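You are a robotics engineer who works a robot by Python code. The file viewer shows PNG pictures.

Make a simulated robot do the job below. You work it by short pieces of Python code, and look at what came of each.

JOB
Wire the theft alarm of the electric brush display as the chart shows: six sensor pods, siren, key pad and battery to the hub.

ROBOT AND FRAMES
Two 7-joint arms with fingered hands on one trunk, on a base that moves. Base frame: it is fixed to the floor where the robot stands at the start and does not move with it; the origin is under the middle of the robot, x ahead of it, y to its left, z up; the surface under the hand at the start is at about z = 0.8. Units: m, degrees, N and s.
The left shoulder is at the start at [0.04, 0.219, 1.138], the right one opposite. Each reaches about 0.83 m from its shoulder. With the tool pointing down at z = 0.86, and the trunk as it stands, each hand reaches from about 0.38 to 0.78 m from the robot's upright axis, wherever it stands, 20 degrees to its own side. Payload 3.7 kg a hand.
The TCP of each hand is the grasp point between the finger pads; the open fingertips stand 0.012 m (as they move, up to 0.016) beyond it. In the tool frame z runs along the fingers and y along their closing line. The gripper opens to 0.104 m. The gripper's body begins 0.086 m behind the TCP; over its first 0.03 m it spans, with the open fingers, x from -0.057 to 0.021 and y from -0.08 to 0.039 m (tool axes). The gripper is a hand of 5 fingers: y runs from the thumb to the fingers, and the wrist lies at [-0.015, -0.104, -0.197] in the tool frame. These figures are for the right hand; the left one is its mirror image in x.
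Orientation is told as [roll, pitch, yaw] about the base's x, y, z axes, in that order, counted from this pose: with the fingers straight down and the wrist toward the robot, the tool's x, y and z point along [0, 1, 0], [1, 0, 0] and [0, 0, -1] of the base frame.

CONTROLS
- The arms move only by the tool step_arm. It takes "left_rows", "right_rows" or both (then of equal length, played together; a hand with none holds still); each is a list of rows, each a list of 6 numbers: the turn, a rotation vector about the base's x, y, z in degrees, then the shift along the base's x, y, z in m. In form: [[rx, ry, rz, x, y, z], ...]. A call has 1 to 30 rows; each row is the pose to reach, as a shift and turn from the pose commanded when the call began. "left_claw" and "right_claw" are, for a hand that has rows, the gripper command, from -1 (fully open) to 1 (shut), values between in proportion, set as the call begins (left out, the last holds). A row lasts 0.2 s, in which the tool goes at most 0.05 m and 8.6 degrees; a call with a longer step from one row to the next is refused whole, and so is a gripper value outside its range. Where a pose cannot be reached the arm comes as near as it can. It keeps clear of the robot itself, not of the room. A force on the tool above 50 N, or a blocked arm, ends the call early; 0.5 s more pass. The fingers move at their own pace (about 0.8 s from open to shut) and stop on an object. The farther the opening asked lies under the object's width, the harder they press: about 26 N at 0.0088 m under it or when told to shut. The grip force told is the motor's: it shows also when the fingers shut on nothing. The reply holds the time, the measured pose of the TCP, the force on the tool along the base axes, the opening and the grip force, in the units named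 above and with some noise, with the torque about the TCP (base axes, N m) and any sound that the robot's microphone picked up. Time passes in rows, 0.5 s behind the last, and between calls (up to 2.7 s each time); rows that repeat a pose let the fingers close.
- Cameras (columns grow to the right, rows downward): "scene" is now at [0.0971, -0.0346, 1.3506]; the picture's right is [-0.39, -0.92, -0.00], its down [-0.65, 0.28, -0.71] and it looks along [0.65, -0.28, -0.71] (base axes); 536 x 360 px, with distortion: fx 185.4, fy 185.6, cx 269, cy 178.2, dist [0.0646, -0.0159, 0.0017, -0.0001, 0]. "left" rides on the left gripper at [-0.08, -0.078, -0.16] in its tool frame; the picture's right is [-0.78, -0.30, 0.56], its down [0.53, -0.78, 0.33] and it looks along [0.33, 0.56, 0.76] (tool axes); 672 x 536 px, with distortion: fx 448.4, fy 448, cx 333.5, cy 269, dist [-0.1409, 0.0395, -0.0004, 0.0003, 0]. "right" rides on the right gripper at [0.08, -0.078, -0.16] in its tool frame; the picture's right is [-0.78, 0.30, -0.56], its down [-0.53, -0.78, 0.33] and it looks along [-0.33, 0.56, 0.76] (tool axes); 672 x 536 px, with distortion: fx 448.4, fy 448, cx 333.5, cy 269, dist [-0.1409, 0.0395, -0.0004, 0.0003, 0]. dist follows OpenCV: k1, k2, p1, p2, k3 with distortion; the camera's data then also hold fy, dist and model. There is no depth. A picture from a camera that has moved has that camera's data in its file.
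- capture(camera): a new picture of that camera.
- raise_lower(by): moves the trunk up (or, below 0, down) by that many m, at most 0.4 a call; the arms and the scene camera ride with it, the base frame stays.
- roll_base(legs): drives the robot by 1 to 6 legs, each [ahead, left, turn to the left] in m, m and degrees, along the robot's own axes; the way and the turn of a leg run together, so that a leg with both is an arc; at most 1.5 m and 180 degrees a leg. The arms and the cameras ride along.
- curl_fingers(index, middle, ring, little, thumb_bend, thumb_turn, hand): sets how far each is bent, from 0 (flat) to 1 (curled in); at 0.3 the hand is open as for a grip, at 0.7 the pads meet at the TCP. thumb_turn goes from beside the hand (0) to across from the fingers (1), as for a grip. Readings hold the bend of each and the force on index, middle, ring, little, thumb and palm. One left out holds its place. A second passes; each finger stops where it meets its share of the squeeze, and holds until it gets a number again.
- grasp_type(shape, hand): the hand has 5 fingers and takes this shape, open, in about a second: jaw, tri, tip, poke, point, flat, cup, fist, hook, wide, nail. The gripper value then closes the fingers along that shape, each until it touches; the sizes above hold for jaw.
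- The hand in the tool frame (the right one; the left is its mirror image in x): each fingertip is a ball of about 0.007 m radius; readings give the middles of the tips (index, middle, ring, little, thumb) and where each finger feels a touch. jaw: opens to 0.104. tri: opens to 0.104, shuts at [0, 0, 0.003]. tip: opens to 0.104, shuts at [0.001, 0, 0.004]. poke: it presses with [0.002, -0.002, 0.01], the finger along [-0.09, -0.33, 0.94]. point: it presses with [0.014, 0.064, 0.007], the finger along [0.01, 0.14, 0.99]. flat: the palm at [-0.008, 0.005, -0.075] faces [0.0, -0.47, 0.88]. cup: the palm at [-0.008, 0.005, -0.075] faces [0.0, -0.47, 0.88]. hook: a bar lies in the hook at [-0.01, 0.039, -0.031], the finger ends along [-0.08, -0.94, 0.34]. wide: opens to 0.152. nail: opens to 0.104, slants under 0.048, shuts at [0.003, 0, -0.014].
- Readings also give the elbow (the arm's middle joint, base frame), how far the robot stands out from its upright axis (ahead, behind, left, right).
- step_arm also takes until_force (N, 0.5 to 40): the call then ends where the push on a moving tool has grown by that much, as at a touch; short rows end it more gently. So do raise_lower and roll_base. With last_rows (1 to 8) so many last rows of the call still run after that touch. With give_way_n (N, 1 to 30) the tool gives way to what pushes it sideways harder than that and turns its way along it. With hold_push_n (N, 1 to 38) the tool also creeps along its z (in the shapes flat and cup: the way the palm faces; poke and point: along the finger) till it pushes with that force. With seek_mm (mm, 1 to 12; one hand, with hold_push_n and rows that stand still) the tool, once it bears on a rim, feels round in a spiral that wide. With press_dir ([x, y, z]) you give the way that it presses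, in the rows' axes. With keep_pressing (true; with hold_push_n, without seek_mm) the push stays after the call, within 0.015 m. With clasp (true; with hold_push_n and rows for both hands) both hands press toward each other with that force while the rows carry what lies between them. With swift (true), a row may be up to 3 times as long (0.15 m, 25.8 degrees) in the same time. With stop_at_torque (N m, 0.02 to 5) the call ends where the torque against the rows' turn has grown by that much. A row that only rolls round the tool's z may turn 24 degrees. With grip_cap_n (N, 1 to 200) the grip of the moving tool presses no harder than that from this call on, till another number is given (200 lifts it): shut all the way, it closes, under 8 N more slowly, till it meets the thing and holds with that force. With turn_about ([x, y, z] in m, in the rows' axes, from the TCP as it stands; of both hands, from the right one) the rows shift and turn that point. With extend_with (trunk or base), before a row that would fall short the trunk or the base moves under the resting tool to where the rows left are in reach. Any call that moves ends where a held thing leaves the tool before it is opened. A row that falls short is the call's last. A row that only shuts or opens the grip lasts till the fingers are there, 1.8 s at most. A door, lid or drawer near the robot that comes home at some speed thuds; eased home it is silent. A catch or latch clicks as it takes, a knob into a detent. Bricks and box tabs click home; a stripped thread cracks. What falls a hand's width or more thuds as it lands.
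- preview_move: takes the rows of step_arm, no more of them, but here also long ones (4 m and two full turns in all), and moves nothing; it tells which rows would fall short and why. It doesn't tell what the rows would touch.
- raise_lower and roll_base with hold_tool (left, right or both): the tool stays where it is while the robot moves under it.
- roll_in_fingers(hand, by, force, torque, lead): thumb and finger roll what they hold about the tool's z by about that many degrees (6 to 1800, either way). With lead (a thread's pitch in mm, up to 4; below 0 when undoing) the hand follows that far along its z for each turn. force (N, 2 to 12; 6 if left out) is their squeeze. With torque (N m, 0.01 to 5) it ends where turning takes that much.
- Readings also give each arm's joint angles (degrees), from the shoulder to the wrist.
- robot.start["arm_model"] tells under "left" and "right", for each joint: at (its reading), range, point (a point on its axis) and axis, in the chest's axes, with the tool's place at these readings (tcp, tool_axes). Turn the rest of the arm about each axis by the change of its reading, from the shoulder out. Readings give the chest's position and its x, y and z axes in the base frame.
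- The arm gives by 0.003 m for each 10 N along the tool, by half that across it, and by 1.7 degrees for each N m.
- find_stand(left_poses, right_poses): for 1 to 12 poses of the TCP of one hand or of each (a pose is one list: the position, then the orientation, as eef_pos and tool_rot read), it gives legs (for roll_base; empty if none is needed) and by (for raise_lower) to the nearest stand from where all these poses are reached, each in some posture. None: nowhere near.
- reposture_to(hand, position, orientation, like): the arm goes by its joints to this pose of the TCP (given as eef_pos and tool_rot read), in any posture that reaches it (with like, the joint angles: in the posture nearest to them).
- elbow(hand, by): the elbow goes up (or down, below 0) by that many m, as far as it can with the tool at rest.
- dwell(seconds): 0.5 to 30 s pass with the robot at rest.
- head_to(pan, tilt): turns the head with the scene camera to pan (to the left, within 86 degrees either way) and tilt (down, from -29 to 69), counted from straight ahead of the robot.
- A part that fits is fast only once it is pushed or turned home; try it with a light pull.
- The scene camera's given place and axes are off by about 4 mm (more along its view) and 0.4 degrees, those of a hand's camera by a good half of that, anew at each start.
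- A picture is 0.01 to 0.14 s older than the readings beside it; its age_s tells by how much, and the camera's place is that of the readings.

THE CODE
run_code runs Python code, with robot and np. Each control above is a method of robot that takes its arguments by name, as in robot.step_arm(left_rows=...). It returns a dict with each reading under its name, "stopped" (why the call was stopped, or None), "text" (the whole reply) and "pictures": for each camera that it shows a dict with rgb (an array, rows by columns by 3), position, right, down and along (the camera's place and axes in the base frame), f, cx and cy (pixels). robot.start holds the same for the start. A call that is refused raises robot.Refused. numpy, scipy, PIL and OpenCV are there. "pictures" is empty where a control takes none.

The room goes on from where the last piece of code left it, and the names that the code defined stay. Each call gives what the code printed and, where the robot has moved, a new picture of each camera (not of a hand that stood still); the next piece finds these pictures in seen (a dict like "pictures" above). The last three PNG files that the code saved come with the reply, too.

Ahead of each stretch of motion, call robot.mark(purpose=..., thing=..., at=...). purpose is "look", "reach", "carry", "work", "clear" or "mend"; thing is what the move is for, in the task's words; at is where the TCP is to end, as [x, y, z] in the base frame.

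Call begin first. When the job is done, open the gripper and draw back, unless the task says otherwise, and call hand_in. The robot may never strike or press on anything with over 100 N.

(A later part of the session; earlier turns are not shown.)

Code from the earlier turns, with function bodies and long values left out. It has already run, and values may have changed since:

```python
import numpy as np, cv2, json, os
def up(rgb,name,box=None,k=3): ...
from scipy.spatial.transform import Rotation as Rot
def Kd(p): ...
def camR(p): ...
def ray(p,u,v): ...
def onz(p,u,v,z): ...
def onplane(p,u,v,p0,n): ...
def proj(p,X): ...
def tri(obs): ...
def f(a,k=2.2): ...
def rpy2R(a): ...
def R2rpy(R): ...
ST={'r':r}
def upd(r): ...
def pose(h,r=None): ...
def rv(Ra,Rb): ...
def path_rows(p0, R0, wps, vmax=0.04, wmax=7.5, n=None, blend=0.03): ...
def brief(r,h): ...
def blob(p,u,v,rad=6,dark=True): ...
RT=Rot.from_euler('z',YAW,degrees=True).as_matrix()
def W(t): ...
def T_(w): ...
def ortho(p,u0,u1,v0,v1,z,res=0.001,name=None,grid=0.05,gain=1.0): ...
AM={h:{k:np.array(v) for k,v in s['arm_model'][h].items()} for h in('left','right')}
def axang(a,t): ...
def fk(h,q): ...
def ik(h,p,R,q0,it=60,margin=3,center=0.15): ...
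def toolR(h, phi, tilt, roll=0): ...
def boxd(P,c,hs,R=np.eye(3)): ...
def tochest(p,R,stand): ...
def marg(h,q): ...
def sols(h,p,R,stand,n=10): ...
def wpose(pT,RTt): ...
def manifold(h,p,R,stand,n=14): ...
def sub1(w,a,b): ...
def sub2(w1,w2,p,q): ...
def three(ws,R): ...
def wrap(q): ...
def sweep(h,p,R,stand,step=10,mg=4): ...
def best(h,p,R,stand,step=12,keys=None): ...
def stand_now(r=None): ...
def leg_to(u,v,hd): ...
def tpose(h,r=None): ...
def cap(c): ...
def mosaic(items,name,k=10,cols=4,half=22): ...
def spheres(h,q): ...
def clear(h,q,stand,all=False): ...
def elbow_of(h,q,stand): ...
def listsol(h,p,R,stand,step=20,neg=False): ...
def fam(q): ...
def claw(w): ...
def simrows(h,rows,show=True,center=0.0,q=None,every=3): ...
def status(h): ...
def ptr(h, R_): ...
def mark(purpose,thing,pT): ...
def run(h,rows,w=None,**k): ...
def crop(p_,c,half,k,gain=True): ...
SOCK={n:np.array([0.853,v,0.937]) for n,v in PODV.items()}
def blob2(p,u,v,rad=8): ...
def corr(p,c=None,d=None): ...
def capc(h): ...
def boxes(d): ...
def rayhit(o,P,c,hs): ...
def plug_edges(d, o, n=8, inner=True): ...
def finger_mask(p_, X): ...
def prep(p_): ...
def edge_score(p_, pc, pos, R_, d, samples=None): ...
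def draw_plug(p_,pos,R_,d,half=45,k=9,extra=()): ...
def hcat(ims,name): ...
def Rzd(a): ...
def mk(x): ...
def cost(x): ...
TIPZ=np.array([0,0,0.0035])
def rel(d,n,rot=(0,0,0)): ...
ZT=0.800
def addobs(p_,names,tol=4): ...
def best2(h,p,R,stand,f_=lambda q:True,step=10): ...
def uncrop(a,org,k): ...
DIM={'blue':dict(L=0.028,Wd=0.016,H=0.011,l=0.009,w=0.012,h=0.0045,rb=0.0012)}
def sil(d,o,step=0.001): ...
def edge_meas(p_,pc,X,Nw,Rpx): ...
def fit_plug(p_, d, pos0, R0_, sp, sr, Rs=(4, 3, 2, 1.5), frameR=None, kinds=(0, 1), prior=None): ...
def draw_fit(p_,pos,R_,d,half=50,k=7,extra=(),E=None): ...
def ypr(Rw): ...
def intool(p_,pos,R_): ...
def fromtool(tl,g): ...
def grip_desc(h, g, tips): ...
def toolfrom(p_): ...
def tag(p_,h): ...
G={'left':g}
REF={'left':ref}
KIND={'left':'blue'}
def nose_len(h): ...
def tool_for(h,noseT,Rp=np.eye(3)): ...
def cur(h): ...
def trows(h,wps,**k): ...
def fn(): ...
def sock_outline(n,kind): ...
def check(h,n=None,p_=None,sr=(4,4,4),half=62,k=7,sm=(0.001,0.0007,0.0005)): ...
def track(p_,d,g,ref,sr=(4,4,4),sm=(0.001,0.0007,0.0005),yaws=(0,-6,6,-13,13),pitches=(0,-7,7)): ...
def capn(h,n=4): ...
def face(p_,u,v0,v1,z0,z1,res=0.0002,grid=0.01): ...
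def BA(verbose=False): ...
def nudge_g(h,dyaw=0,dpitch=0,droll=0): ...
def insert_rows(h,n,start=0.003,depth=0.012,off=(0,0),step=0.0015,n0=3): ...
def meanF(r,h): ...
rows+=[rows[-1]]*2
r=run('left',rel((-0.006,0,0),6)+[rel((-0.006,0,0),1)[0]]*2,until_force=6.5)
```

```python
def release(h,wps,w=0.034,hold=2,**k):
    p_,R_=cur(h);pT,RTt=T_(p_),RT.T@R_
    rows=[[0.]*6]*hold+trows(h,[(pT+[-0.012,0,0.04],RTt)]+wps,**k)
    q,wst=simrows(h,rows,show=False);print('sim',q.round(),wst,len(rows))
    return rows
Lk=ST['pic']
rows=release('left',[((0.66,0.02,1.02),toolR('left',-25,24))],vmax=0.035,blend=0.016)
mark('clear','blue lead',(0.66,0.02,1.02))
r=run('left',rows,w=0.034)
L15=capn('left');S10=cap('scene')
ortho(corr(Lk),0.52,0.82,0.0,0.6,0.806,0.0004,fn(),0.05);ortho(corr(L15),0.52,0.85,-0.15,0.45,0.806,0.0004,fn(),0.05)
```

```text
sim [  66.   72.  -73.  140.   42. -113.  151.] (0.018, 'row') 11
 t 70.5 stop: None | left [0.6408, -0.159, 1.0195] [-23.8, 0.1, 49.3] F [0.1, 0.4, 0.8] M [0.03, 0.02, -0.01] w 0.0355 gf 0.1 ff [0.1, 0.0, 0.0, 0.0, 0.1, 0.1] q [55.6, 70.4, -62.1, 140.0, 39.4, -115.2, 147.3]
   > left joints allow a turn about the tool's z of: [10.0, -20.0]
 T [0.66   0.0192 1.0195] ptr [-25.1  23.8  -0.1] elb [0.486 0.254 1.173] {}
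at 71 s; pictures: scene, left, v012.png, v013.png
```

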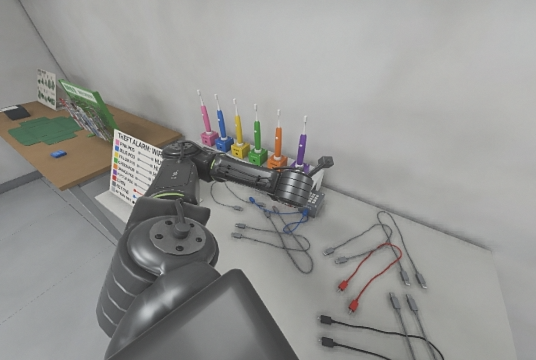

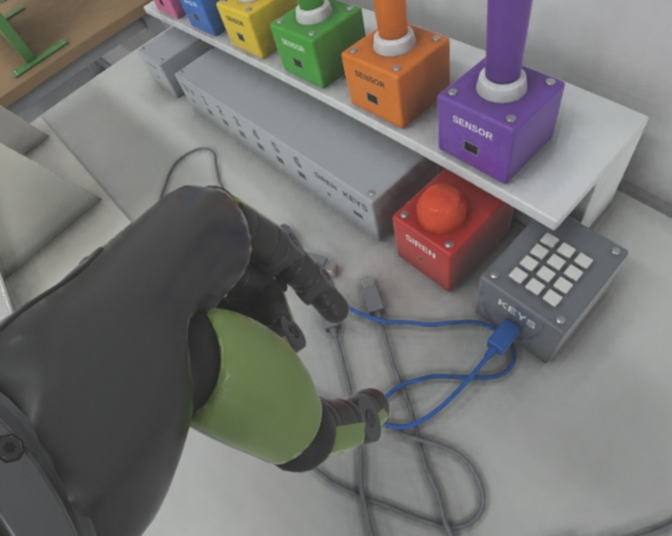

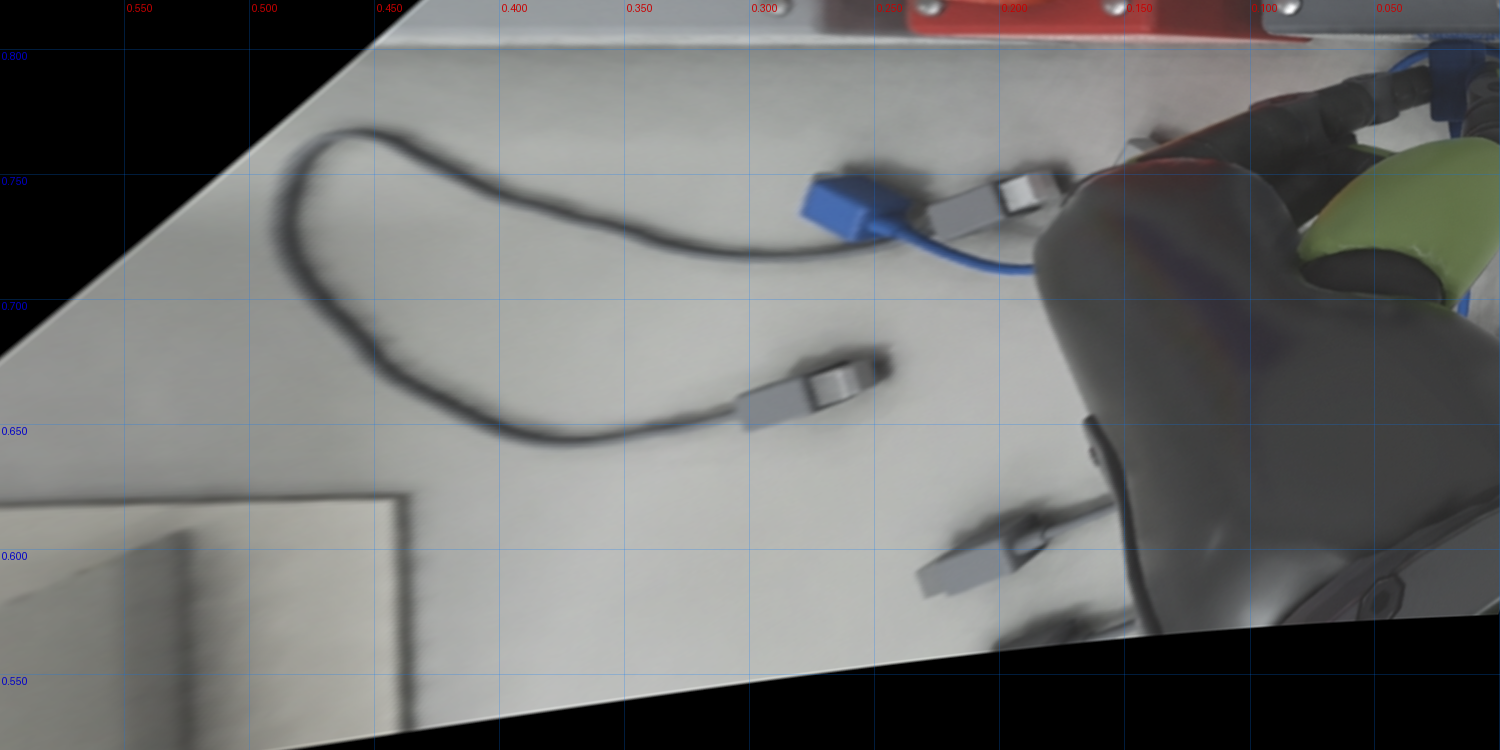

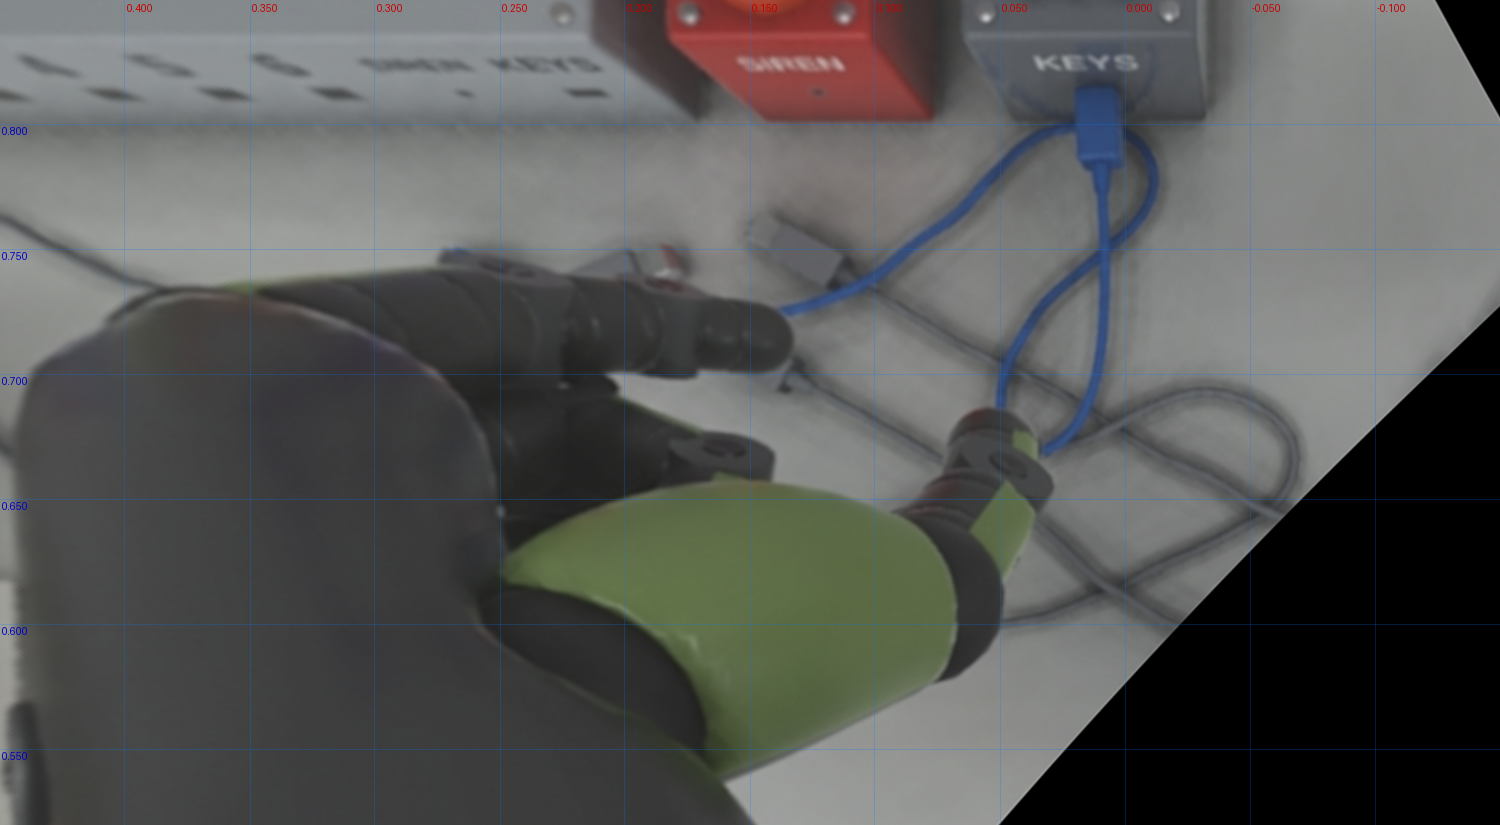

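```python
SOCK['bat']=np.array([0.802,0.672,0.8283])
def insp(h,n,tilt=28,back=0.0,roll=0):
    R_=toolR(h,0,tilt,roll);return SOCK[n]+[-0.018-back,0,0.0075],R_
def nat(q):return q[5]<10 and -30<q[0]<130 and -140<q[2]<75
def score(h,pR,st,f_=nat):
    qs=[q for q in sweep(h,*pR,st,15,mg=0) if f_(q)];bs=(-99,None)
    for q in qs:
        c=clear(h,q,st,True).get('chart',0.05);sc=min(marg(h,q),c*1000)
        if sc>bs[0]:bs=(sc,q)
    return bs
picks={'blue2':(0.738,0.258,68),'G3':(0.745,0.125,62),'G2':(0.595,0.2,106),'blk':(0.49,-0.19,110),'red':(0.603,-0.205,167),'G4':(0.69,-0.135,145),'G6':(0.648,-0.343,27),'G5':(0.742,-0.36,-155),'G1':(0.66,0.28,-72)}
names=['siren','hk','hs','h6','h5','h4','h3','h2','purple','orange','green','yellow','blue','pink']
print('RIGHT',names,list(picks))
for hd in(0,20,40):
    for v in(0.05,0.2,0.32,0.44):
        st=(0.175,v,hd,1.228)
        a=[score('right',insp('right',n,30),st)[0] for n in names];b=[score('right',((u_,v_,0.8125),toolR('right',ph,33)),st)[0] for u_,v_,ph in picks.values()]
        print('%3d %.2f'%(hd,v),' '.join('%3d'%x if x>-99 else '  .' for x in a),' | ',' '.join('%3d'%x if x>-99 else '  .' for x in b))
names2=['siren','hk','hs','h6','h5','h4','h3','h2','h1','h12','bat','purple','orange','green','yellow','blue','pink']
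print('LEFT',names2)
for hd in(0,-20,-40):
    for v in(-0.18,-0.08,0.02,0.12):
        st=(0.175,v,hd,1.228)
        a=[score('left',insp('left',n,27),st)[0] for n in names2];b=[score('left',((u_,v_,0.8125),toolR('left',ph,30)),st)[0] for u_,v_,ph in picks.values()]
        print('%3d %5.2f'%(hd,v),' '.join('%3d'%x if x>-99 else '  .' for x in a),' | ',' '.join('%3d'%x if x>-99 else '  .' for x in b))
```

```text
RIGHT ['siren', 'hk', 'hs', 'h6', 'h5', 'h4', 'h3', 'h2', 'purple', 'orange', 'green', 'yellow', 'blue', 'pink'] ['blue2', 'G3', 'G2', 'blk', 'red', 'G4', 'G6', 'G5', 'G1']
  0 0.05   .   .   .   .   .   .   .   .   .   .   .   .   .   .  |    6  30  36  33  31  36  39   .   .
  0 0.20  18   2   .   .   .   .   .   .  19   .   .   .   .   .  |   35  50  41  44   .   .  50   .   .
  0 0.32  23  19  18  10   .   .   .   .  21  19   .   .   .   .  |   50  50  40  37   .   .  50   .   .
  0 0.44  31  25  22  20  18   4 -31   .  28  22  19   .   .   .  |   50  50  48   .   .   .   .   .  10
 20 0.05  12   .   .   .   .   .   .   .   9   .   .   .   .   .  |   34  46  39  25  38  47  30   .   .
 20 0.20  18  12  12  13   .   .   .   .  15   9   .   .   .   .  |   48  40  27  28  20  30  43   .   .
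 20 0.32  26  20  18  14  12  12 -11   .  21  15   9   .   .   .  |   40  40  29  16   .   .  50   .  11
 20 0.44  31  27  25  21  13   7   5 -12  29  22   9   7  12   .  |   40  49  39   .   .   .   .   .  16
 40 0.05  11  12  12   .   .   .   .   .  11  11   .   .   .   .  |   40  36  26   .   7  37  30   .   .
 40 0.20  17  15  12  10  12  11   .   .  17  13   9   .   .   .  |   33  28  18   .   6  23   .   .  13
 40 0.32  27  18  17  15  14   9   8   3  21  17   8   0   .   .  |   28  32  15   9   .   .  10   .  16
 40 0.44  34  27  25  20  12  13  13  12  32  22   5 -19 -49  13  |   32  37  31   .   .   .   .   .  19
LEFT ['siren', 'hk', 'hs', 'h6', 'h5', 'h4', 'h3', 'h2', 'h1', 'h12', 'bat', 'purple', 'orange', 'green', 'yellow', 'blue', 'pink']
  0 -0.18  27  34  39  44  49  49  39  20   .   .   .  26  35  48  20   .   .  |    .   .  16  14  19   .   .   .  33
  0 -0.08  22  26  30  34  38  42  47  50  41  19   .  22  27  36  49   .   .  |    .   .  17   .   .   .   .   .  33
  0  0.02  18  21  23  26  29  32  36  34  30  20   .  17  22  27  37  33   .  |    .   .  15   .   .   .   .   .  33
  0  0.12   .  18  18  21  23  25  25  21  14  10 -46   .  19  22  28  32  32  |    .   .   .   .   .   .   .   .  27
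-20 -0.18  28  33  37  42  46  50  50  49  33   .   .  23  30  42  50   .   .  |   28  16  19  30  43   .   .   .  33
-20 -0.08  22  27  30  32  36  40  44  49  49  36   .  18  24  31  43  50   .  |   18  18  22  23  39   .   .   .  33
-20  0.02  15  21  24  27  29  31  34  38  40  34 -32  13  18  24  32  42  33  |   18  11  23   .   .   .   .   .  31
-20  0.12  13  14  17  21  23  26  28  30  24  22 -26   9  14  19  25  30  32  |   12   .  22   .   .   .   .   .  26
-40 -0.18  28  36  39  43  47  50  46  47  34   .   .  29  36  38  47   .   .  |   23  24   .  37  46  26  15  50  27
-40 -0.08  21  27  31  36  39  41  46  50  50  21   .  22  29  36  38  42   .  |   21  18  25  39  46  26   .  35  33
-40  0.02  16  20  22  26  30  34  38  40  43   8  -1  17  23  30  36  39  43  |   18  16  24  30  47   .   .   .  23
-40  0.12  11  15  18  20  22  25  29  33  31  18   4  12  17  23  30  37  35  |   15  15  26   .  18   .   .   .  14
at 71 s; pictures: none, as the robot has not moved
```

```python
def fit_table(p_,kind,u,v,ang,spread=0.004,dang=8,show=True,half=45,k=7,sr=(2,3,8),sz=0.0006):
    d=DIM[kind];out=[]
    for du,dv in[(0,0),(1,0),(-1,0),(0,1),(0,-1)]:
        for da in(0,-dang,dang):
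            pos,R_,i=fit_plug(p_,d,W((u+du*spread,v+dv*spread,ZT+d['H']/2)),RT@Rzd(ang+da),(0.004,0.004,sz),sr,Rs=(4,2.5,1.5));out.append((i['score']-0.004*(i['x'][2:5]**2).sum(),pos,R_,i))
    _,pos,R_,i=max(out,key=lambda a:a[0]);print('plug',T_(pos),ypr(R_).round(1),round(i['score'],2),i['sd'])
    if show:draw_fit(p_,pos,R_,d,half,k).save(fn())
    return pos,R_
pos,R_=fit_table(Lk,'blue',0.739,0.255,70,half=40,k=10,sr=(8,8,8),sz=0.002)
st=stand_now()
for ph in(45,55,68):
    print(ph)
    for q in sweep('left',(0.738,0.255,0.8125),toolR('left',ph,30),st,20,mg=0):
        if nat(q):print('   ',q.round(),elbow_of('left',q,st).round(2),clear('left',q,st))
rows=trows('left',[((0.70,0.20,0.95),toolR('left',35,30)),((0.725,0.245,0.875),toolR('left',52,30))]);simrows('left',rows,every=2)
print(robot.preview_move(left_rows=rows)['text'])
```

```text
plug [0.7376 0.2556 0.8072] [69.9 -7.2  0. ] 0.83 [1.6 0.9 1.2 1.3 0.7 0.8]
45
    [  79.   56. -127.   71.   68.  -81. -167.] [0.55 0.19 1.18] (0.035, 'table')
    [ 44.  -6.  70.  71. -87. -67. 116.] [ 0.5  -0.07  1.01] (0.035, 'table')
    [ 35.  -1.  53.  71. -72. -79. 119.] [ 0.47 -0.04  0.98] (0.035, 'table')
    [ 27.   7.  37.  71. -56. -90. 124.] [0.45 0.01 0.96] (0.035, 'table')
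    [ 21.  17.  21.  71. -40. -99. 132.] [0.44 0.07 0.96] (0.035, 'table')
    [  18.   28.    6.   71.  -22. -105.  143.] [0.44 0.12 0.97] (0.035, 'table')
    [  19.   39.  -11.   71.   -2. -107.  155.] [0.45 0.17 1.  ] (0.035, 'table')
    [  25.   49.  -32.   71.   17. -106.  167.] [0.47 0.2  1.04] (0.035, 'table')
55
    [  59.   56.  -91.   62.   58.  -95. -171.] [0.53 0.2  1.13] (0.029, 'row')
    [  75.   53. -122.   62.   75.  -85. -166.] [0.55 0.18 1.17] (0.029, 'row')
    [ 48.  -2.  71.  62. -92. -74. 128.] [ 0.52 -0.06  1.03] (0.029, 'row')
    [ 39.   2.  54.  62. -76. -85. 129.] [ 0.5  -0.03  1.  ] (0.029, 'row')
    [ 32.   9.  37.  62. -59. -95. 134.] [0.48 0.02 0.98] (0.029, 'row')
    [  27.   18.   21.   62.  -41. -103.  141.] [0.47 0.06 0.97] (0.029, 'row')
    [  25.   28.    5.   62.  -21. -108.  150.] [0.47 0.11 0.99] (0.029, 'row')
    [  26.   37.  -13.   62.   -1. -110.  161.] [0.47 0.15 1.01] (0.029, 'row')
68
    [  59.   50.  -88.   48.   63.  -99. -169.] [0.54 0.17 1.12] (0.005, 'pod_purple')
    [  71.   48. -116.   48.   81.  -91. -167.] [0.56 0.16 1.15] (0.005, 'pod_purple')
    [ 53.   4.  73.  48. -96. -84. 144.] [ 0.54 -0.03  1.05] (0.005, 'pod_purple')
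    [ 46.   8.  56.  48. -78. -92. 144.] [ 0.53 -0.    1.02] (0.005, 'pod_purple')
    [  40.   13.   38.   48.  -60. -100.  147.] [0.51 0.03 1.01] (0.005, 'pod_purple')
    [  36.   20.   21.   48.  -40. -106.  153.] [0.51 0.06 1.  ] (0.005, 'pod_purple')
    [  34.   28.    3.   48.  -20. -111.  160.] [0.5  0.1  1.01] (0.005, 'pod_purple')
    [  35.   35.  -16.   48.    2. -112.  169.] [0.5  0.13 1.03] (0.005, 'pod_purple')
0 [0.661 0.024 1.017] [  68.   71.  -76.  139.   42. -113.  152.] 0.0 elb [0.49 0.26 1.19] {}
2 [0.669 0.061 1.003] [  75.   73.  -87.  135.   44. -113.  163.] 0.0 elb [0.49 0.26 1.2 ] {}
4 [0.679 0.103 0.987] [  73.   75.  -88.  128.   45. -113.  170.] 0.0058 elb [0.48 0.27 1.2 ] {}
5 [0.683 0.124 0.979] [  62.   76.  -77.  124.   44. -113.  170.] 0.0161 elb [0.47 0.27 1.19] {}
6 [0.688 0.145 0.971] [  51.   76.  -65.  119.   43. -113.  170.] 0.026 elb [0.46 0.28 1.18] {}
7 [0.692 0.166 0.963] [  41.   75.  -54.  114.   42. -113.  170.] 0.0353 elb [0.46 0.28 1.17] {}
8 [0.697 0.187 0.954] [  34.   74.  -46.  109.   41. -113.  170.] 0.0439 elb [0.45 0.28 1.16] {}
9 [0.704 0.207 0.936] [  29.   70.  -40.  101.   38. -113.  170.] 0.0484 elb [0.45 0.27 1.13] {}
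10 [0.714 0.226 0.906] [  28.   63.  -36.   90.   33. -113.  170.] 0.045 elb [0.46 0.25 1.1 ] {}
11 [0.722 0.24  0.883] [  28.   57.  -34.   81.   28. -113.  170.] 0.037 elb [0.47 0.23 1.08] {}
12 [0.725 0.244 0.875] [  29.   55.  -34.   77.   27. -113.  170.] 0.033 elb [0.47 0.22 1.08] {'row': 0.047}
left hand would fall short: row 7, 8, 9, 10, 11, 12, 13 (row 7: joint 6, 7 at its end (1 is at the shoulder); short by 0.023 m and 7.0 degrees; another posture of the arm reaches the last pose; with extend_with the robot looks for a place from which the rows are in reach)
left fingertips at the last pose, as now bent (base frame): [[0.751, 0.062, 0.872], [0.741, 0.021, 0.912], [0.728, 0.007, 0.911], [0.718, -0.001, 0.911], [0.779, 0.023, 0.873]]
at 71 s; pictures: scene, v014.png
```

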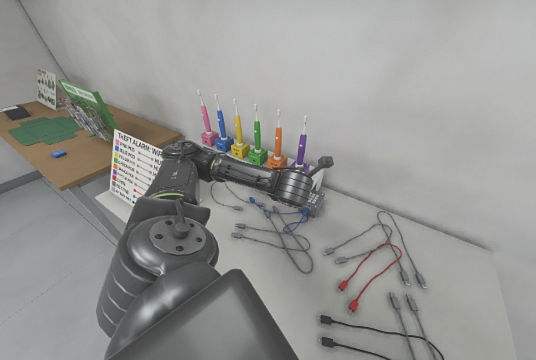

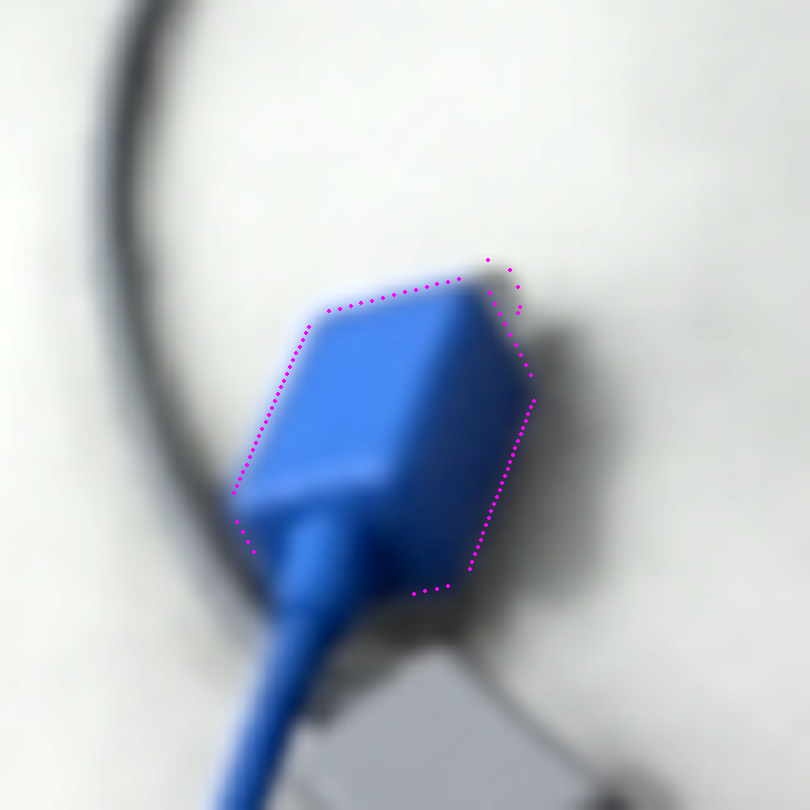

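```python
def pick_posture(h,pT,R_,st=None,pref=None,f_=nat,zel=None):
    st=st or stand_now();qs=[q for q in sweep(h,pT,R_,st,5,mg=0) if f_(q)]
    def sc(q):
        c=clear(h,q,st,True).get('chart',0.05);m=AM[h];mm=np.minimum(q-m['range'][:,0],m['range'][:,1]-q);mm[1]-=12
        return min(mm.min(),25,c*700)-(0 if pref is None else 0.03*np.abs(q-pref).max())-(0 if zel is None else 100*abs(elbow_of(h,q,st)[2]-zel))
    return max(qs,key=sc)
def simjoint(h,q1,q0=None,n=10,st=None):
    st=st or stand_now();q0=np.array(ST['r'][h+'_joint angles']) if q0 is None else q0
    for t in np.linspace(0,1,n+1):
        q=q0+(q1-q0)*t;pp,RR,_,_=fk(h,q);Rb=Rzd(st[2]);print('  %.1f'%t,(Rb@pp+[st[0],st[1],st[3]]).round(3),ptr(h,Rb@RR).round(),elbow_of(h,q,st).round(2),clear(h,q,st))
def repost(h,pT,R_,q):
    wp=wpose(pT,R_);r=upd(robot.reposture_to(hand=h,position=wp[:3],orientation=wp[3:],like=[float(a) for a in q]));brief(r,h);status(h);return r
Rg=toolR('left',55,32);hov=np.array([0.722,0.232,0.865])
q1=pick_posture('left',hov,Rg);print(q1.round());simjoint('left',q1)
```

```text
[  89.   56. -132.   78.   77.  -91. -158.]
  0.0 [0.659 0.022 1.02 ] [-25.  24.  -0.] [0.49 0.26 1.17] (0.166, 'chart')
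  0.1 [0.645 0.031 0.98 ] [-47.  -1.   2.] [0.49 0.25 1.17] (0.169, 'chart')
  0.2 [0.63  0.049 0.952] [-68. -23.  -8.] [0.5  0.24 1.17] (0.172, 'chart')
  0.3 [0.621 0.074 0.935] [-87. -38. -25.] [0.51 0.24 1.17] (0.163, 'table')
  0.4 [0.623 0.101 0.926] [-105.  -45.  -46.] [0.52 0.23 1.18] (0.145, 'row')
  0.5 [0.634 0.128 0.919] [-136.  -34.  -67.] [0.52 0.22 1.18] (0.127, 'row')
  0.6 [0.653 0.152 0.911] [146.  27. -72.] [0.53 0.22 1.19] (0.113, 'table')
  0.7 [0.674 0.174 0.899] [102.  53. -54.] [0.54 0.21 1.19] (0.1, 'table')
  0.8 [0.695 0.194 0.886] [ 84.  53. -34.] [0.54 0.21 1.2 ] (0.093, 'row')
  0.9 [0.711 0.213 0.873] [ 70.  45. -15.] [0.55 0.2  1.21] (0.071, 'row')
  1.0 [0.722 0.232 0.865] [55. 32. -0.] [0.55 0.19 1.22] (0.056, 'row')
at 71 s; pictures: none, as the robot has not moved
```

```python
def grasp_pose(h,posT,phi,tilt,back=0.001,zt=0.8095):
    Rg=toolR(h,phi,tilt);c=np.array([posT[0],posT[1],zt])-back*np.array([np.cos(np.radians(phi)),np.sin(np.radians(phi)),0]);return c-Rg@TIPZ,Rg
def hover_of(gp,dz=0.05,dy=0.01): return gp[0]-gp[1]@np.array([0,dy,dz]),gp[1]
gp=grasp_pose('left',(0.7376,0.2556),55,32);hv=hover_of(gp);print(gp[0],hv[0])
q1=pick_posture('left',*hv,f_=lambda q:nat(q) and q[6]>0);print(q1.round());simjoint('left',q1)
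```

```text
[0.736  0.2533 0.8125] [0.729  0.2258 0.8549]
[  30.    5.   34.   75.  -62. -101.  129.]
  0.0 [0.659 0.022 1.02 ] [-25.  24.  -0.] [0.49 0.26 1.17] (0.166, 'chart')
  0.1 [ 0.723 -0.002  1.064] [-23.  38.  -1.] [0.5  0.24 1.15] (0.171, 'chart')
  0.2 [ 0.774 -0.009  1.11 ] [-18.  49.  -3.] [0.52 0.21 1.13] (0.162, 'br_purple')
  0.3 [0.814 0.003 1.148] [-12.  59.  -7.] [0.53 0.19 1.11] (0.128, 'br_purple')
  0.4 [0.843 0.034 1.169] [ -4.  65. -12.] [0.53 0.16 1.08] (0.088, 'br_purple')
  0.5 [0.861 0.077 1.166] [  5.  67. -16.] [0.53 0.13 1.06] (0.045, 'br_purple')
  0.6 [0.866 0.125 1.139] [ 16.  64. -20.] [0.52 0.11 1.04] (0.021, 'br_purple')
  0.7 [0.857 0.17  1.087] [ 28.  58. -20.] [0.52 0.08 1.02] (0.029, 'br_purple')
  0.8 [0.831 0.205 1.017] [ 40.  50. -17.] [0.5  0.05 1.  ] (0.045, 'br_orange')
  0.9 [0.788 0.224 0.937] [ 49.  41. -10.] [0.49 0.02 0.98] (0.053, 'pod_orange')
  1.0 [0.729 0.226 0.855] [55. 32. -0.] [ 0.47 -0.01  0.97] (0.047, 'row')
at 71 s; pictures: none, as the robot has not moved
```

```python
mid=(np.array([0.715,0.19,0.90]),toolR('left',0,32))
rows=trows('left',[mid],vmax=0.035);q,wst=simrows('left',rows,every=4);print(robot.preview_move(left_rows=rows)['text'].split('\n')[0])
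for q in sweep('left',*mid,stand_now(),20,mg=0):
    if nat(q):print('   ',q.round(),elbow_of('left',q,stand_now()).round(2))
```

```text
0 [0.662 0.025 1.015] [  62.   71.  -70.  139.   40. -113.  150.] 0.0 elb [0.49 0.26 1.18] {}
4 [0.691 0.116 0.951] [ 52.  81. -75. 129.  30. -98. 160.] 0.0 elb [0.45 0.29 1.19] {}
8 [0.715 0.189 0.9  ] [ 47.  82. -79. 116.  26. -87. 169.] 0.0 elb [0.44 0.29 1.19] {}
every row is in reach
    [ 10.  78. -37. 115.  22. -90. 161.] [0.42 0.3  1.16]
    [ 32. -21.  63. 115. -42. -61.  48.] [ 0.42 -0.13  0.98]
    [ 18. -12.  47. 115. -38. -72.  63.] [ 0.38 -0.07  0.94]
    [  8.   1.  34. 115. -31. -82.  77.] [0.35 0.01 0.92]
    [ -0.  15.  24. 115. -23. -90.  93.] [0.34 0.09 0.93]
    [ -6.  30.  14. 115. -12. -95. 110.] [0.34 0.17 0.96]
    [ -9.  46.   4. 115.  -0. -97. 127.] [0.35 0.24 1.01]
    [ -8.  63.  -8. 115.  11. -96. 145.] [0.38 0.28 1.08]
at 71 s; pictures: scene
```

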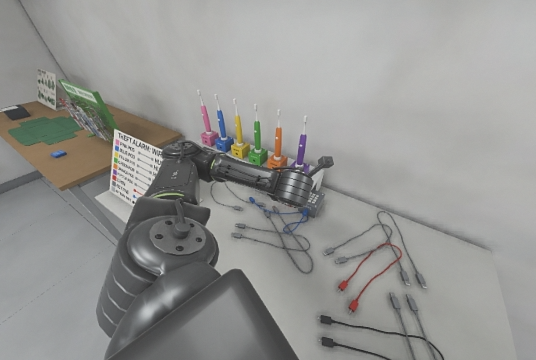

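```python
mark('reach','blue lead, free end',hv[0])
r=run('left',rows,w=0.026)
r=upd(robot.elbow(hand='left',by=-0.25));brief(r,'left');status('left')
rows=trows('left',[hv],vmax=0.02);q,wst=simrows('left',rows,every=4);t=robot.preview_move(left_rows=rows)['text'].split('\n')[0];print(t)
if t.startswith('every') and wst[0]>0.01:
    r=run('left',rows)
    Lh=capn('left');pos,R_=fit_table(Lh,'blue',0.7376,0.2556,70,spread=0.002,dang=4,half=70,k=7,sr=(5,8,8),sz=0.001)
```

```text
t 73.4 stop: None | left [0.74, -0.0082, 0.9013] [-31.8, 0.2, 74.4] F [-0.2, 0.1, 0.3] M [-0.02, -0.03, 0.0] w 0.025 gf 0.1 ff [0.1, 0.0, 0.1, 0.0, 0.1, 0.1] q [36.9, 82.5, -68.0, 115.6, 26.2, -87.0, 167.1]
   > left joints allow a turn about the tool's z of: [140.0, -10.0]
 T [0.7149 0.1911 0.9013] ptr [ 0.  31.8 -0.2] elb [0.431 0.294 1.189] {}
 t 76.5 stop: None | left [0.7383, -0.0089, 0.9021] [-32.0, 0.0, 74.3] F [0.2, 0.2, -0.2] M [-0.02, 0.0, -0.01] w 0.025 gf 0.0 ff [0.0, 0.0, 0.0, 0.0, 0.1, 0.0] q [-4.3, 24.4, 18.6, 115.8, -15.7, -93.7, 102.4]
 T [0.7135 0.19   0.9021] ptr [-0.1 32.   0. ] elb [0.331 0.144 0.948] {}
0 [0.714 0.191 0.901] [ -3.  24.  18. 115. -17. -95. 103.] 0.0 elb [0.34 0.14 0.94] {}
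4 [0.721 0.208 0.879] [  10.   19.   14.  100.  -33. -105.  118.] 0.0 elb [0.39 0.09 0.94] {}
8 [0.728 0.225 0.857] [  24.   16.   17.   77.  -42. -112.  136.] 0.0 elb [0.45 0.06 0.96] {}
9 [0.728 0.226 0.855] [  25.   16.   17.   75.  -42. -112.  138.] 0.0 elb [0.46 0.06 0.96] {'row': 0.048}
every row is in reach
 t 78.9 stop: None | left [0.7636, 0.0217, 0.8546] [-32.2, -0.1, 129.0] F [0.2, 0.7, 0.2] M [-0.06, -0.01, 0.0] w 0.025 gf 0.0 ff [0.1, 0.0, 0.1, 0.0, 0.1, 0.1] q [26.0, 12.6, 22.9, 74.9, -48.8, -108.3, 134.3]
   > left joints allow a turn about the tool's z of: [180.0, -100.0]
 T [0.7296 0.2262 0.8546] ptr [54.6 32.2  0.1] elb [0.459 0.035 0.964] {'row': 0.047}
plug [0.7373 0.2558 0.8056] [68.9 -8.7  1.9] 0.79 [0.2 0.3 0.7 1.  0.7 0.3]
at 79 s; pictures: scene, left, v015.png
```

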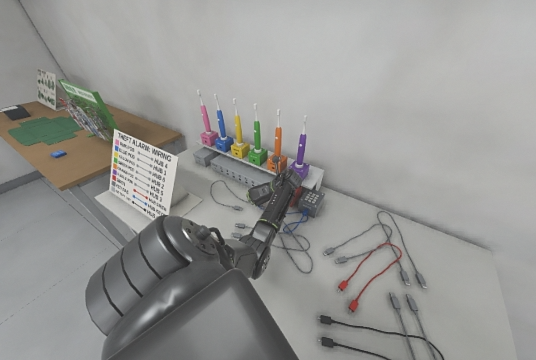

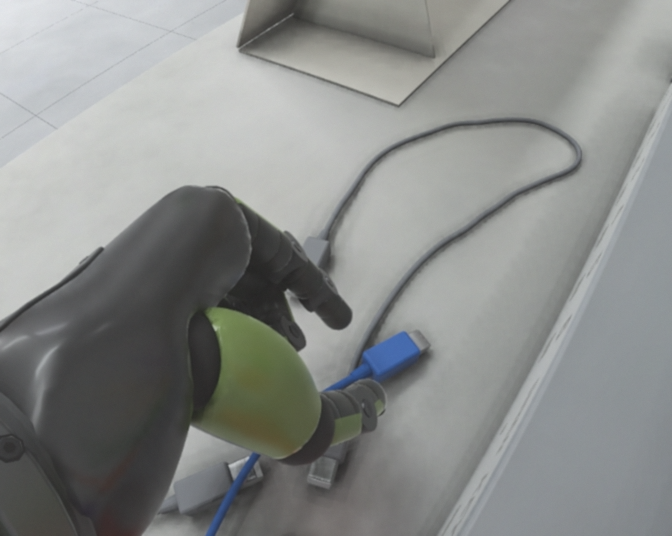

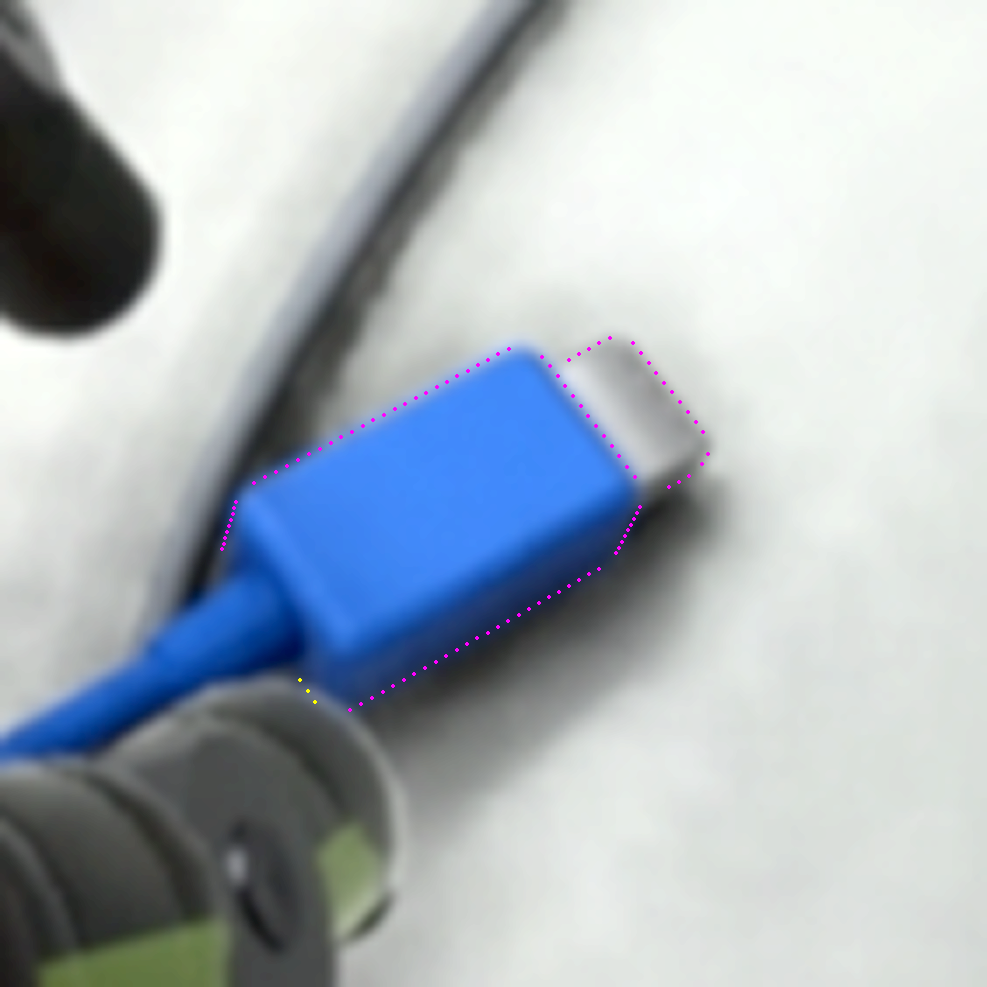

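```python
def descend(h,gp,uf=3.0):
    rows=trows(h,[(gp[0]+[0,0,0.018]-gp[1][:,2]*0.004,gp[1]),gp],vmax=0.008,blend=0.008);print('sim',simrows(h,rows,show=False)[1])
    return run(h,rows,until_force=uf)
gp=grasp_pose('left',(0.7382,0.2548),57,32,back=0.0,zt=0.8106)
mark('reach','blue lead, free end',gp[0])
r=descend('left',gp)
Lh=capn('left');pos,R_=fit_table(Lh,'blue',0.7376,0.2556,69,spread=0.002,dang=4,half=70,k=7,sr=(5,8,8),sz=0.0015)
pp,RR=Lh['tool'];print('tips in plug',((pp+Lh['tips'][[0,4]]@RR.T-pos)@R_*1000).round(1),T_(pp))
```

```text
sim (0.029, 'row')
 t 81.8 stop: None | left [0.7777, 0.0442, 0.8131] [-32.0, 0.2, 131.7] F [-1.0, -0.3, 0.8] M [0.0, 0.0, 0.04] w 0.0249 gf 0.1 ff [0.1, 0.0, 0.0, 0.0, 0.0, 0.0] q [29.1, 13.6, 28.1, 62.2, -49.8, -99.9, 140.1]
   > left joints allow a turn about the tool's z of: [190.0, -70.0]
 T [0.7372 0.2517 0.8131] ptr [57.3 32.  -0.2] elb [0.476 0.038 0.975] {'table': 0.035, 'shelf': 0.047, 'row': 0.029, 'pod_orange': 0.039, 'pod_purple': 0.038}
plug [0.7368 0.2567 0.8063] [67.1 -7.6 -0.3] 0.83 [0.1 0.3 0.6 1.3 0.7 0.4]
tips in plug [[  2.4  18.5   3.7]
 [ -5.1 -22.2   4.2]] [0.7368 0.2539 0.8135]
at 82 s; pictures: scene, left, v016.png
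```

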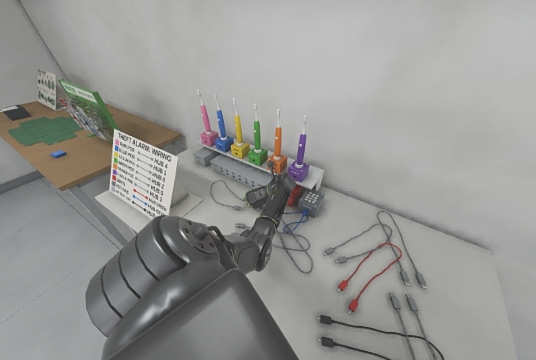

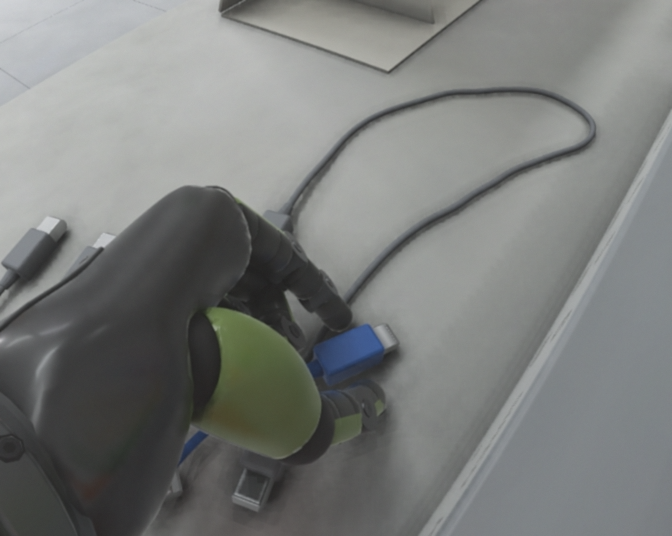

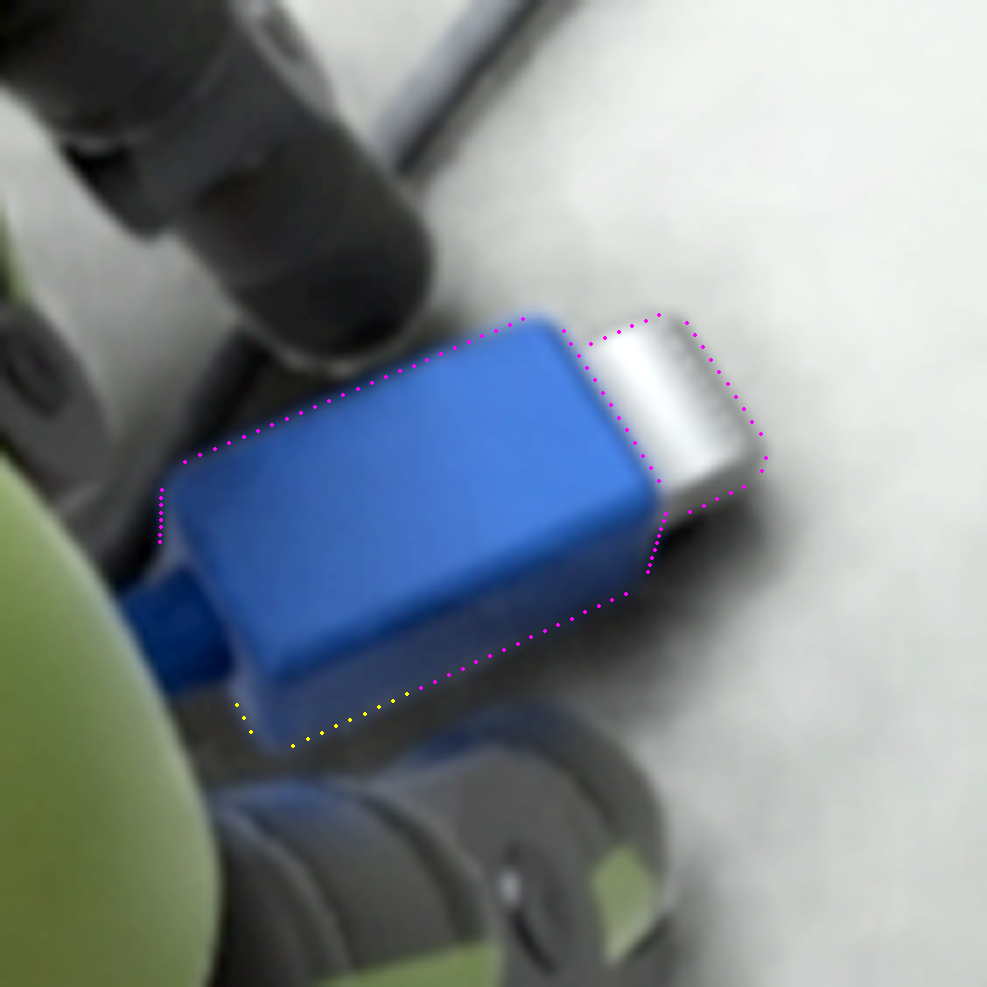

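```python
def close_on(h,kind,pos,R_,zc=None,shift=(0,0,0)):
    r=run(h,rel(shift,1)*3,w=0.0);KIND[h]=kind;d=DIM[kind];p_=capn(h);pp,RR=p_['tool']
    zc=zc or ZT+d['H']/2;mid=pp+RR@(p_['tips'][0]+p_['tips'][4])/2;out=[]
    ph=ptr(h,RT.T@RR)[0];y0=ypr(R_)
    for yaw in sorted({round(a) for a in(y0[0],(y0[0]+ph)/2,ph,ph+3)}):
        R1=RT@Rot.from_euler('ZYX',[yaw,-y0[1],y0[2]],degrees=True).as_matrix();al=(pos-mid)@R_[:,0];p1=mid+R1[:,0]*al;p1[2]=zc
        a,b,i=fit_plug(p_,d,p1,R1,(0.003,0.002,0.0004),(3,3,5),Rs=(4,3,2,1.5));out.append((i['score'],a,b,i))
    _,pos,R_,i=max(out,key=lambda a:a[0]);G[h]=intool(p_,pos,R_);REF[h]=(mid-pos)@R_
    print('held',T_(pos),ypr(R_).round(1),round(i['score'],2),'ref',(REF[h]*1000).round(1),grip_desc(h,G[h],p_['tips']));draw_fit(p_,pos,R_,d,62,7).save(fn());ST['pic']=p_
close_on('left','blue',pos,R_,zc=0.8076)
```

```text
t 84.5 stop: None | left [0.7769, 0.0446, 0.8122] [-32.0, 0.2, 131.7] F [0.0, -0.1, 0.6] M [-0.01, 0.03, -0.03] w 0.0123 gf 11.8 ff [10.6, 0.0, 0.0, 0.0, 11.0, 0.0] q [28.9, 13.6, 28.2, 62.3, -49.7, -99.8, 140.1]
   > left_mean force: [0.13, 0.05, 0.67]
   > left_touch: [[-0.0015, 0.007, 0.0038], -, -, -, [0.0002, -0.0093, 0.003]]
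   > right_mean force: [0.01, 0.11, 0.07]
   > left joints allow a turn about the tool's z of: [190.0, -70.0]
 T [0.7363 0.2519 0.8122] ptr [57.3 32.  -0.2] elb [0.471 0.042 0.974] {'table': 0.034, 'shelf': 0.048, 'row': 0.03, 'pod_orange': 0.039, 'pod_purple': 0.039}
held [0.7385 0.2555 0.8075] [60.6 -7.9  2.4] 0.85 ref [-0.4 -0.2  2.7] {'ypr': array([  3.4, -11.8,   2.9]), 'index': array([ 1.2, 13. ,  2.3]), 'thumb': array([ -1.9, -13.3,   3.1]), 'nose': array([ 25.3,   0.7, -10. ])}
at 84 s; pictures: scene, left, v017.png
```

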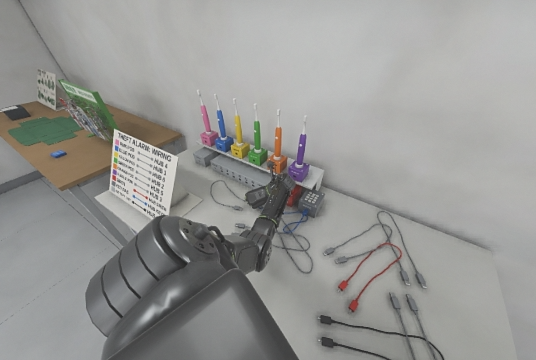

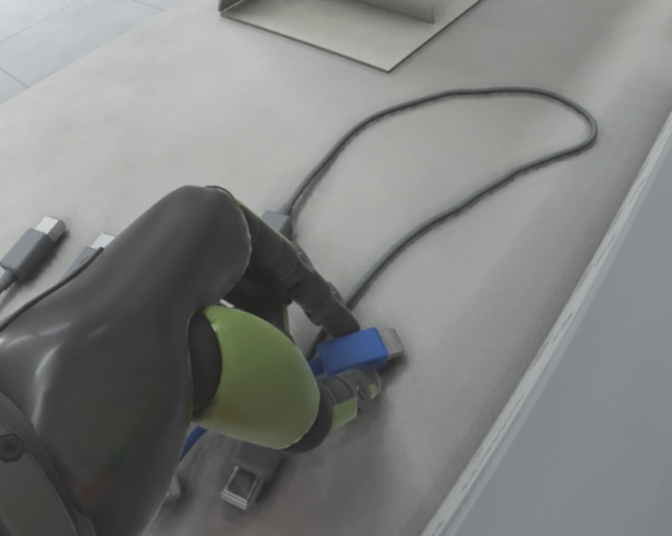

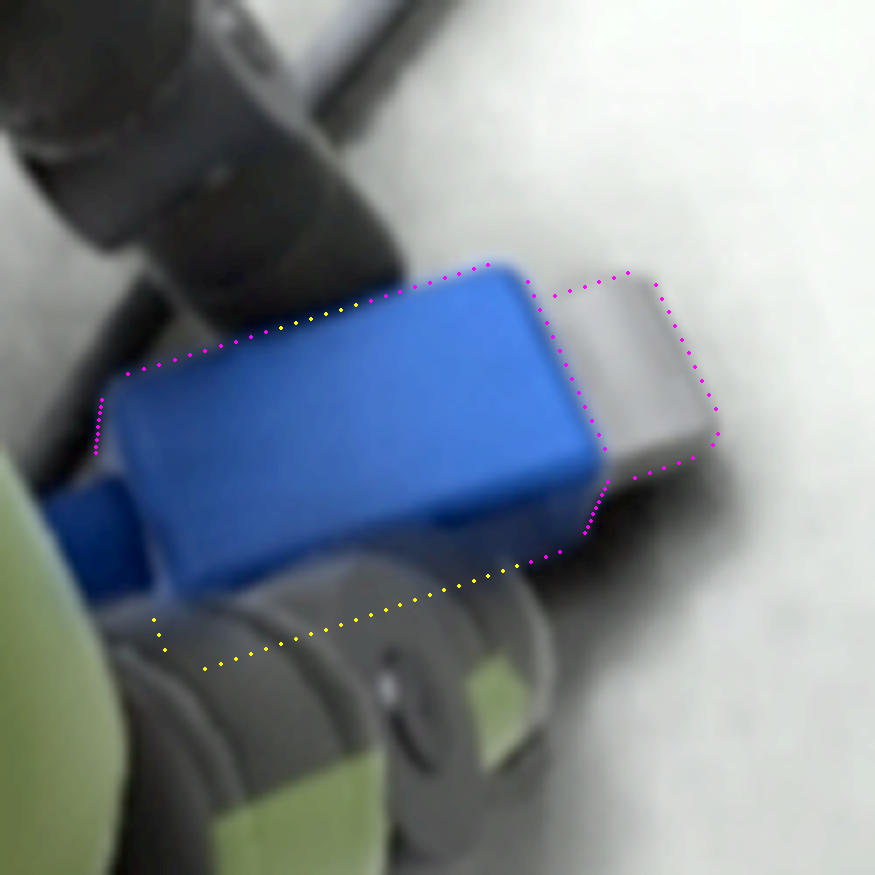

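```python
pre=tool_for('left',SOCK['hk']-[0.010,0,0]);print(pre[0],ptr('left',pre[1]))
p_,R_=tpose('left')
wps=[(p_+[-0.005,0,0.06],R_),((0.655,0.215,0.885),toolR('left',15,36)),(pre[0]+[-0.04,0,0.012],pre[1]),pre]
rows=trows('left',wps,vmax=0.025,blend=0.02);print(len(rows));q,wst=simrows('left',rows,every=4);t=robot.preview_move(left_rows=rows)['text'].split('\n')[0];print(t)
mark('carry','blue lead, free end',pre[0])
if t.startswith('every') and wst[0]>0.01:
    r=run('left',rows);nose,R_=check('left','hk',capn('left'),half=80,k=6)
```

```text
[0.7652 0.2003 0.8329] [-3.3205 39.9376 -2.2127]
15
0 [0.736 0.252 0.818] [  29.   13.   28.   63.  -50. -101.  139.] 0.0 elb [0.47 0.04 0.97] {'table': 0.04, 'row': 0.031, 'pod_orange': 0.041, 'pod_purple': 0.038}
4 [0.708 0.239 0.876] [  17.   11.   25.   92.  -48. -105.  121.] 0.0 elb [0.42 0.04 0.94] {}
8 [0.661 0.214 0.882] [ -6.   9.  26. 119. -32. -91. 106.] 0.0 elb [0.29 0.07 0.92] {}
12 [0.742 0.199 0.839] [ -5.  16.  24. 104. -19. -69. 104.] 0.0 elb [0.31 0.1  0.93] {}
14 [0.765 0.199 0.832] [ -1.  17.  23.  99. -20. -67. 104.] 0.0 elb [0.33 0.1  0.93] {'row': 0.048}
every row is in reach
 t 87.9 stop: None | left [0.7918, -0.0144, 0.8359] [-39.6, 2.2, 71.0] F [0.3, -0.4, 0.0] M [-0.02, 0.01, -0.01] w 0.0117 gf 12.3 ff [11.0, 0.0, 0.0, 0.0, 11.0, 0.0] q [-1.4, 16.8, 22.7, 99.0, -19.5, -67.8, 103.7]
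   > left_touch: [[-0.0024, 0.0072, 0.0033], -, -, -, [-0.0011, -0.0073, 0.0024]]
   > left joints allow a turn about the tool's z of: [350.0, -200.0]
 T [0.7665 0.1991 0.8359] ptr [-3.4 39.6 -2.2] elb [0.329 0.102 0.933] {'row': 0.049}
fit 0.7 [0.1 0.1 0.4 1.5 0.8 0.4] ypr [-2.6  2.  -0.4] nose [0.7928 0.1971 0.8323] nose-sock mm [-9.2 -2.2  3.9] {'ypr': array([ 0.7, -9.6,  1.9]), 'index': array([ 0.6, 12.9,  2. ]), 'thumb': array([ -2. , -13.8,   4.5]), 'nose': array([25.7, -0.3, -8.8])}
at 88 s; pictures: scene, left, v018.png
```

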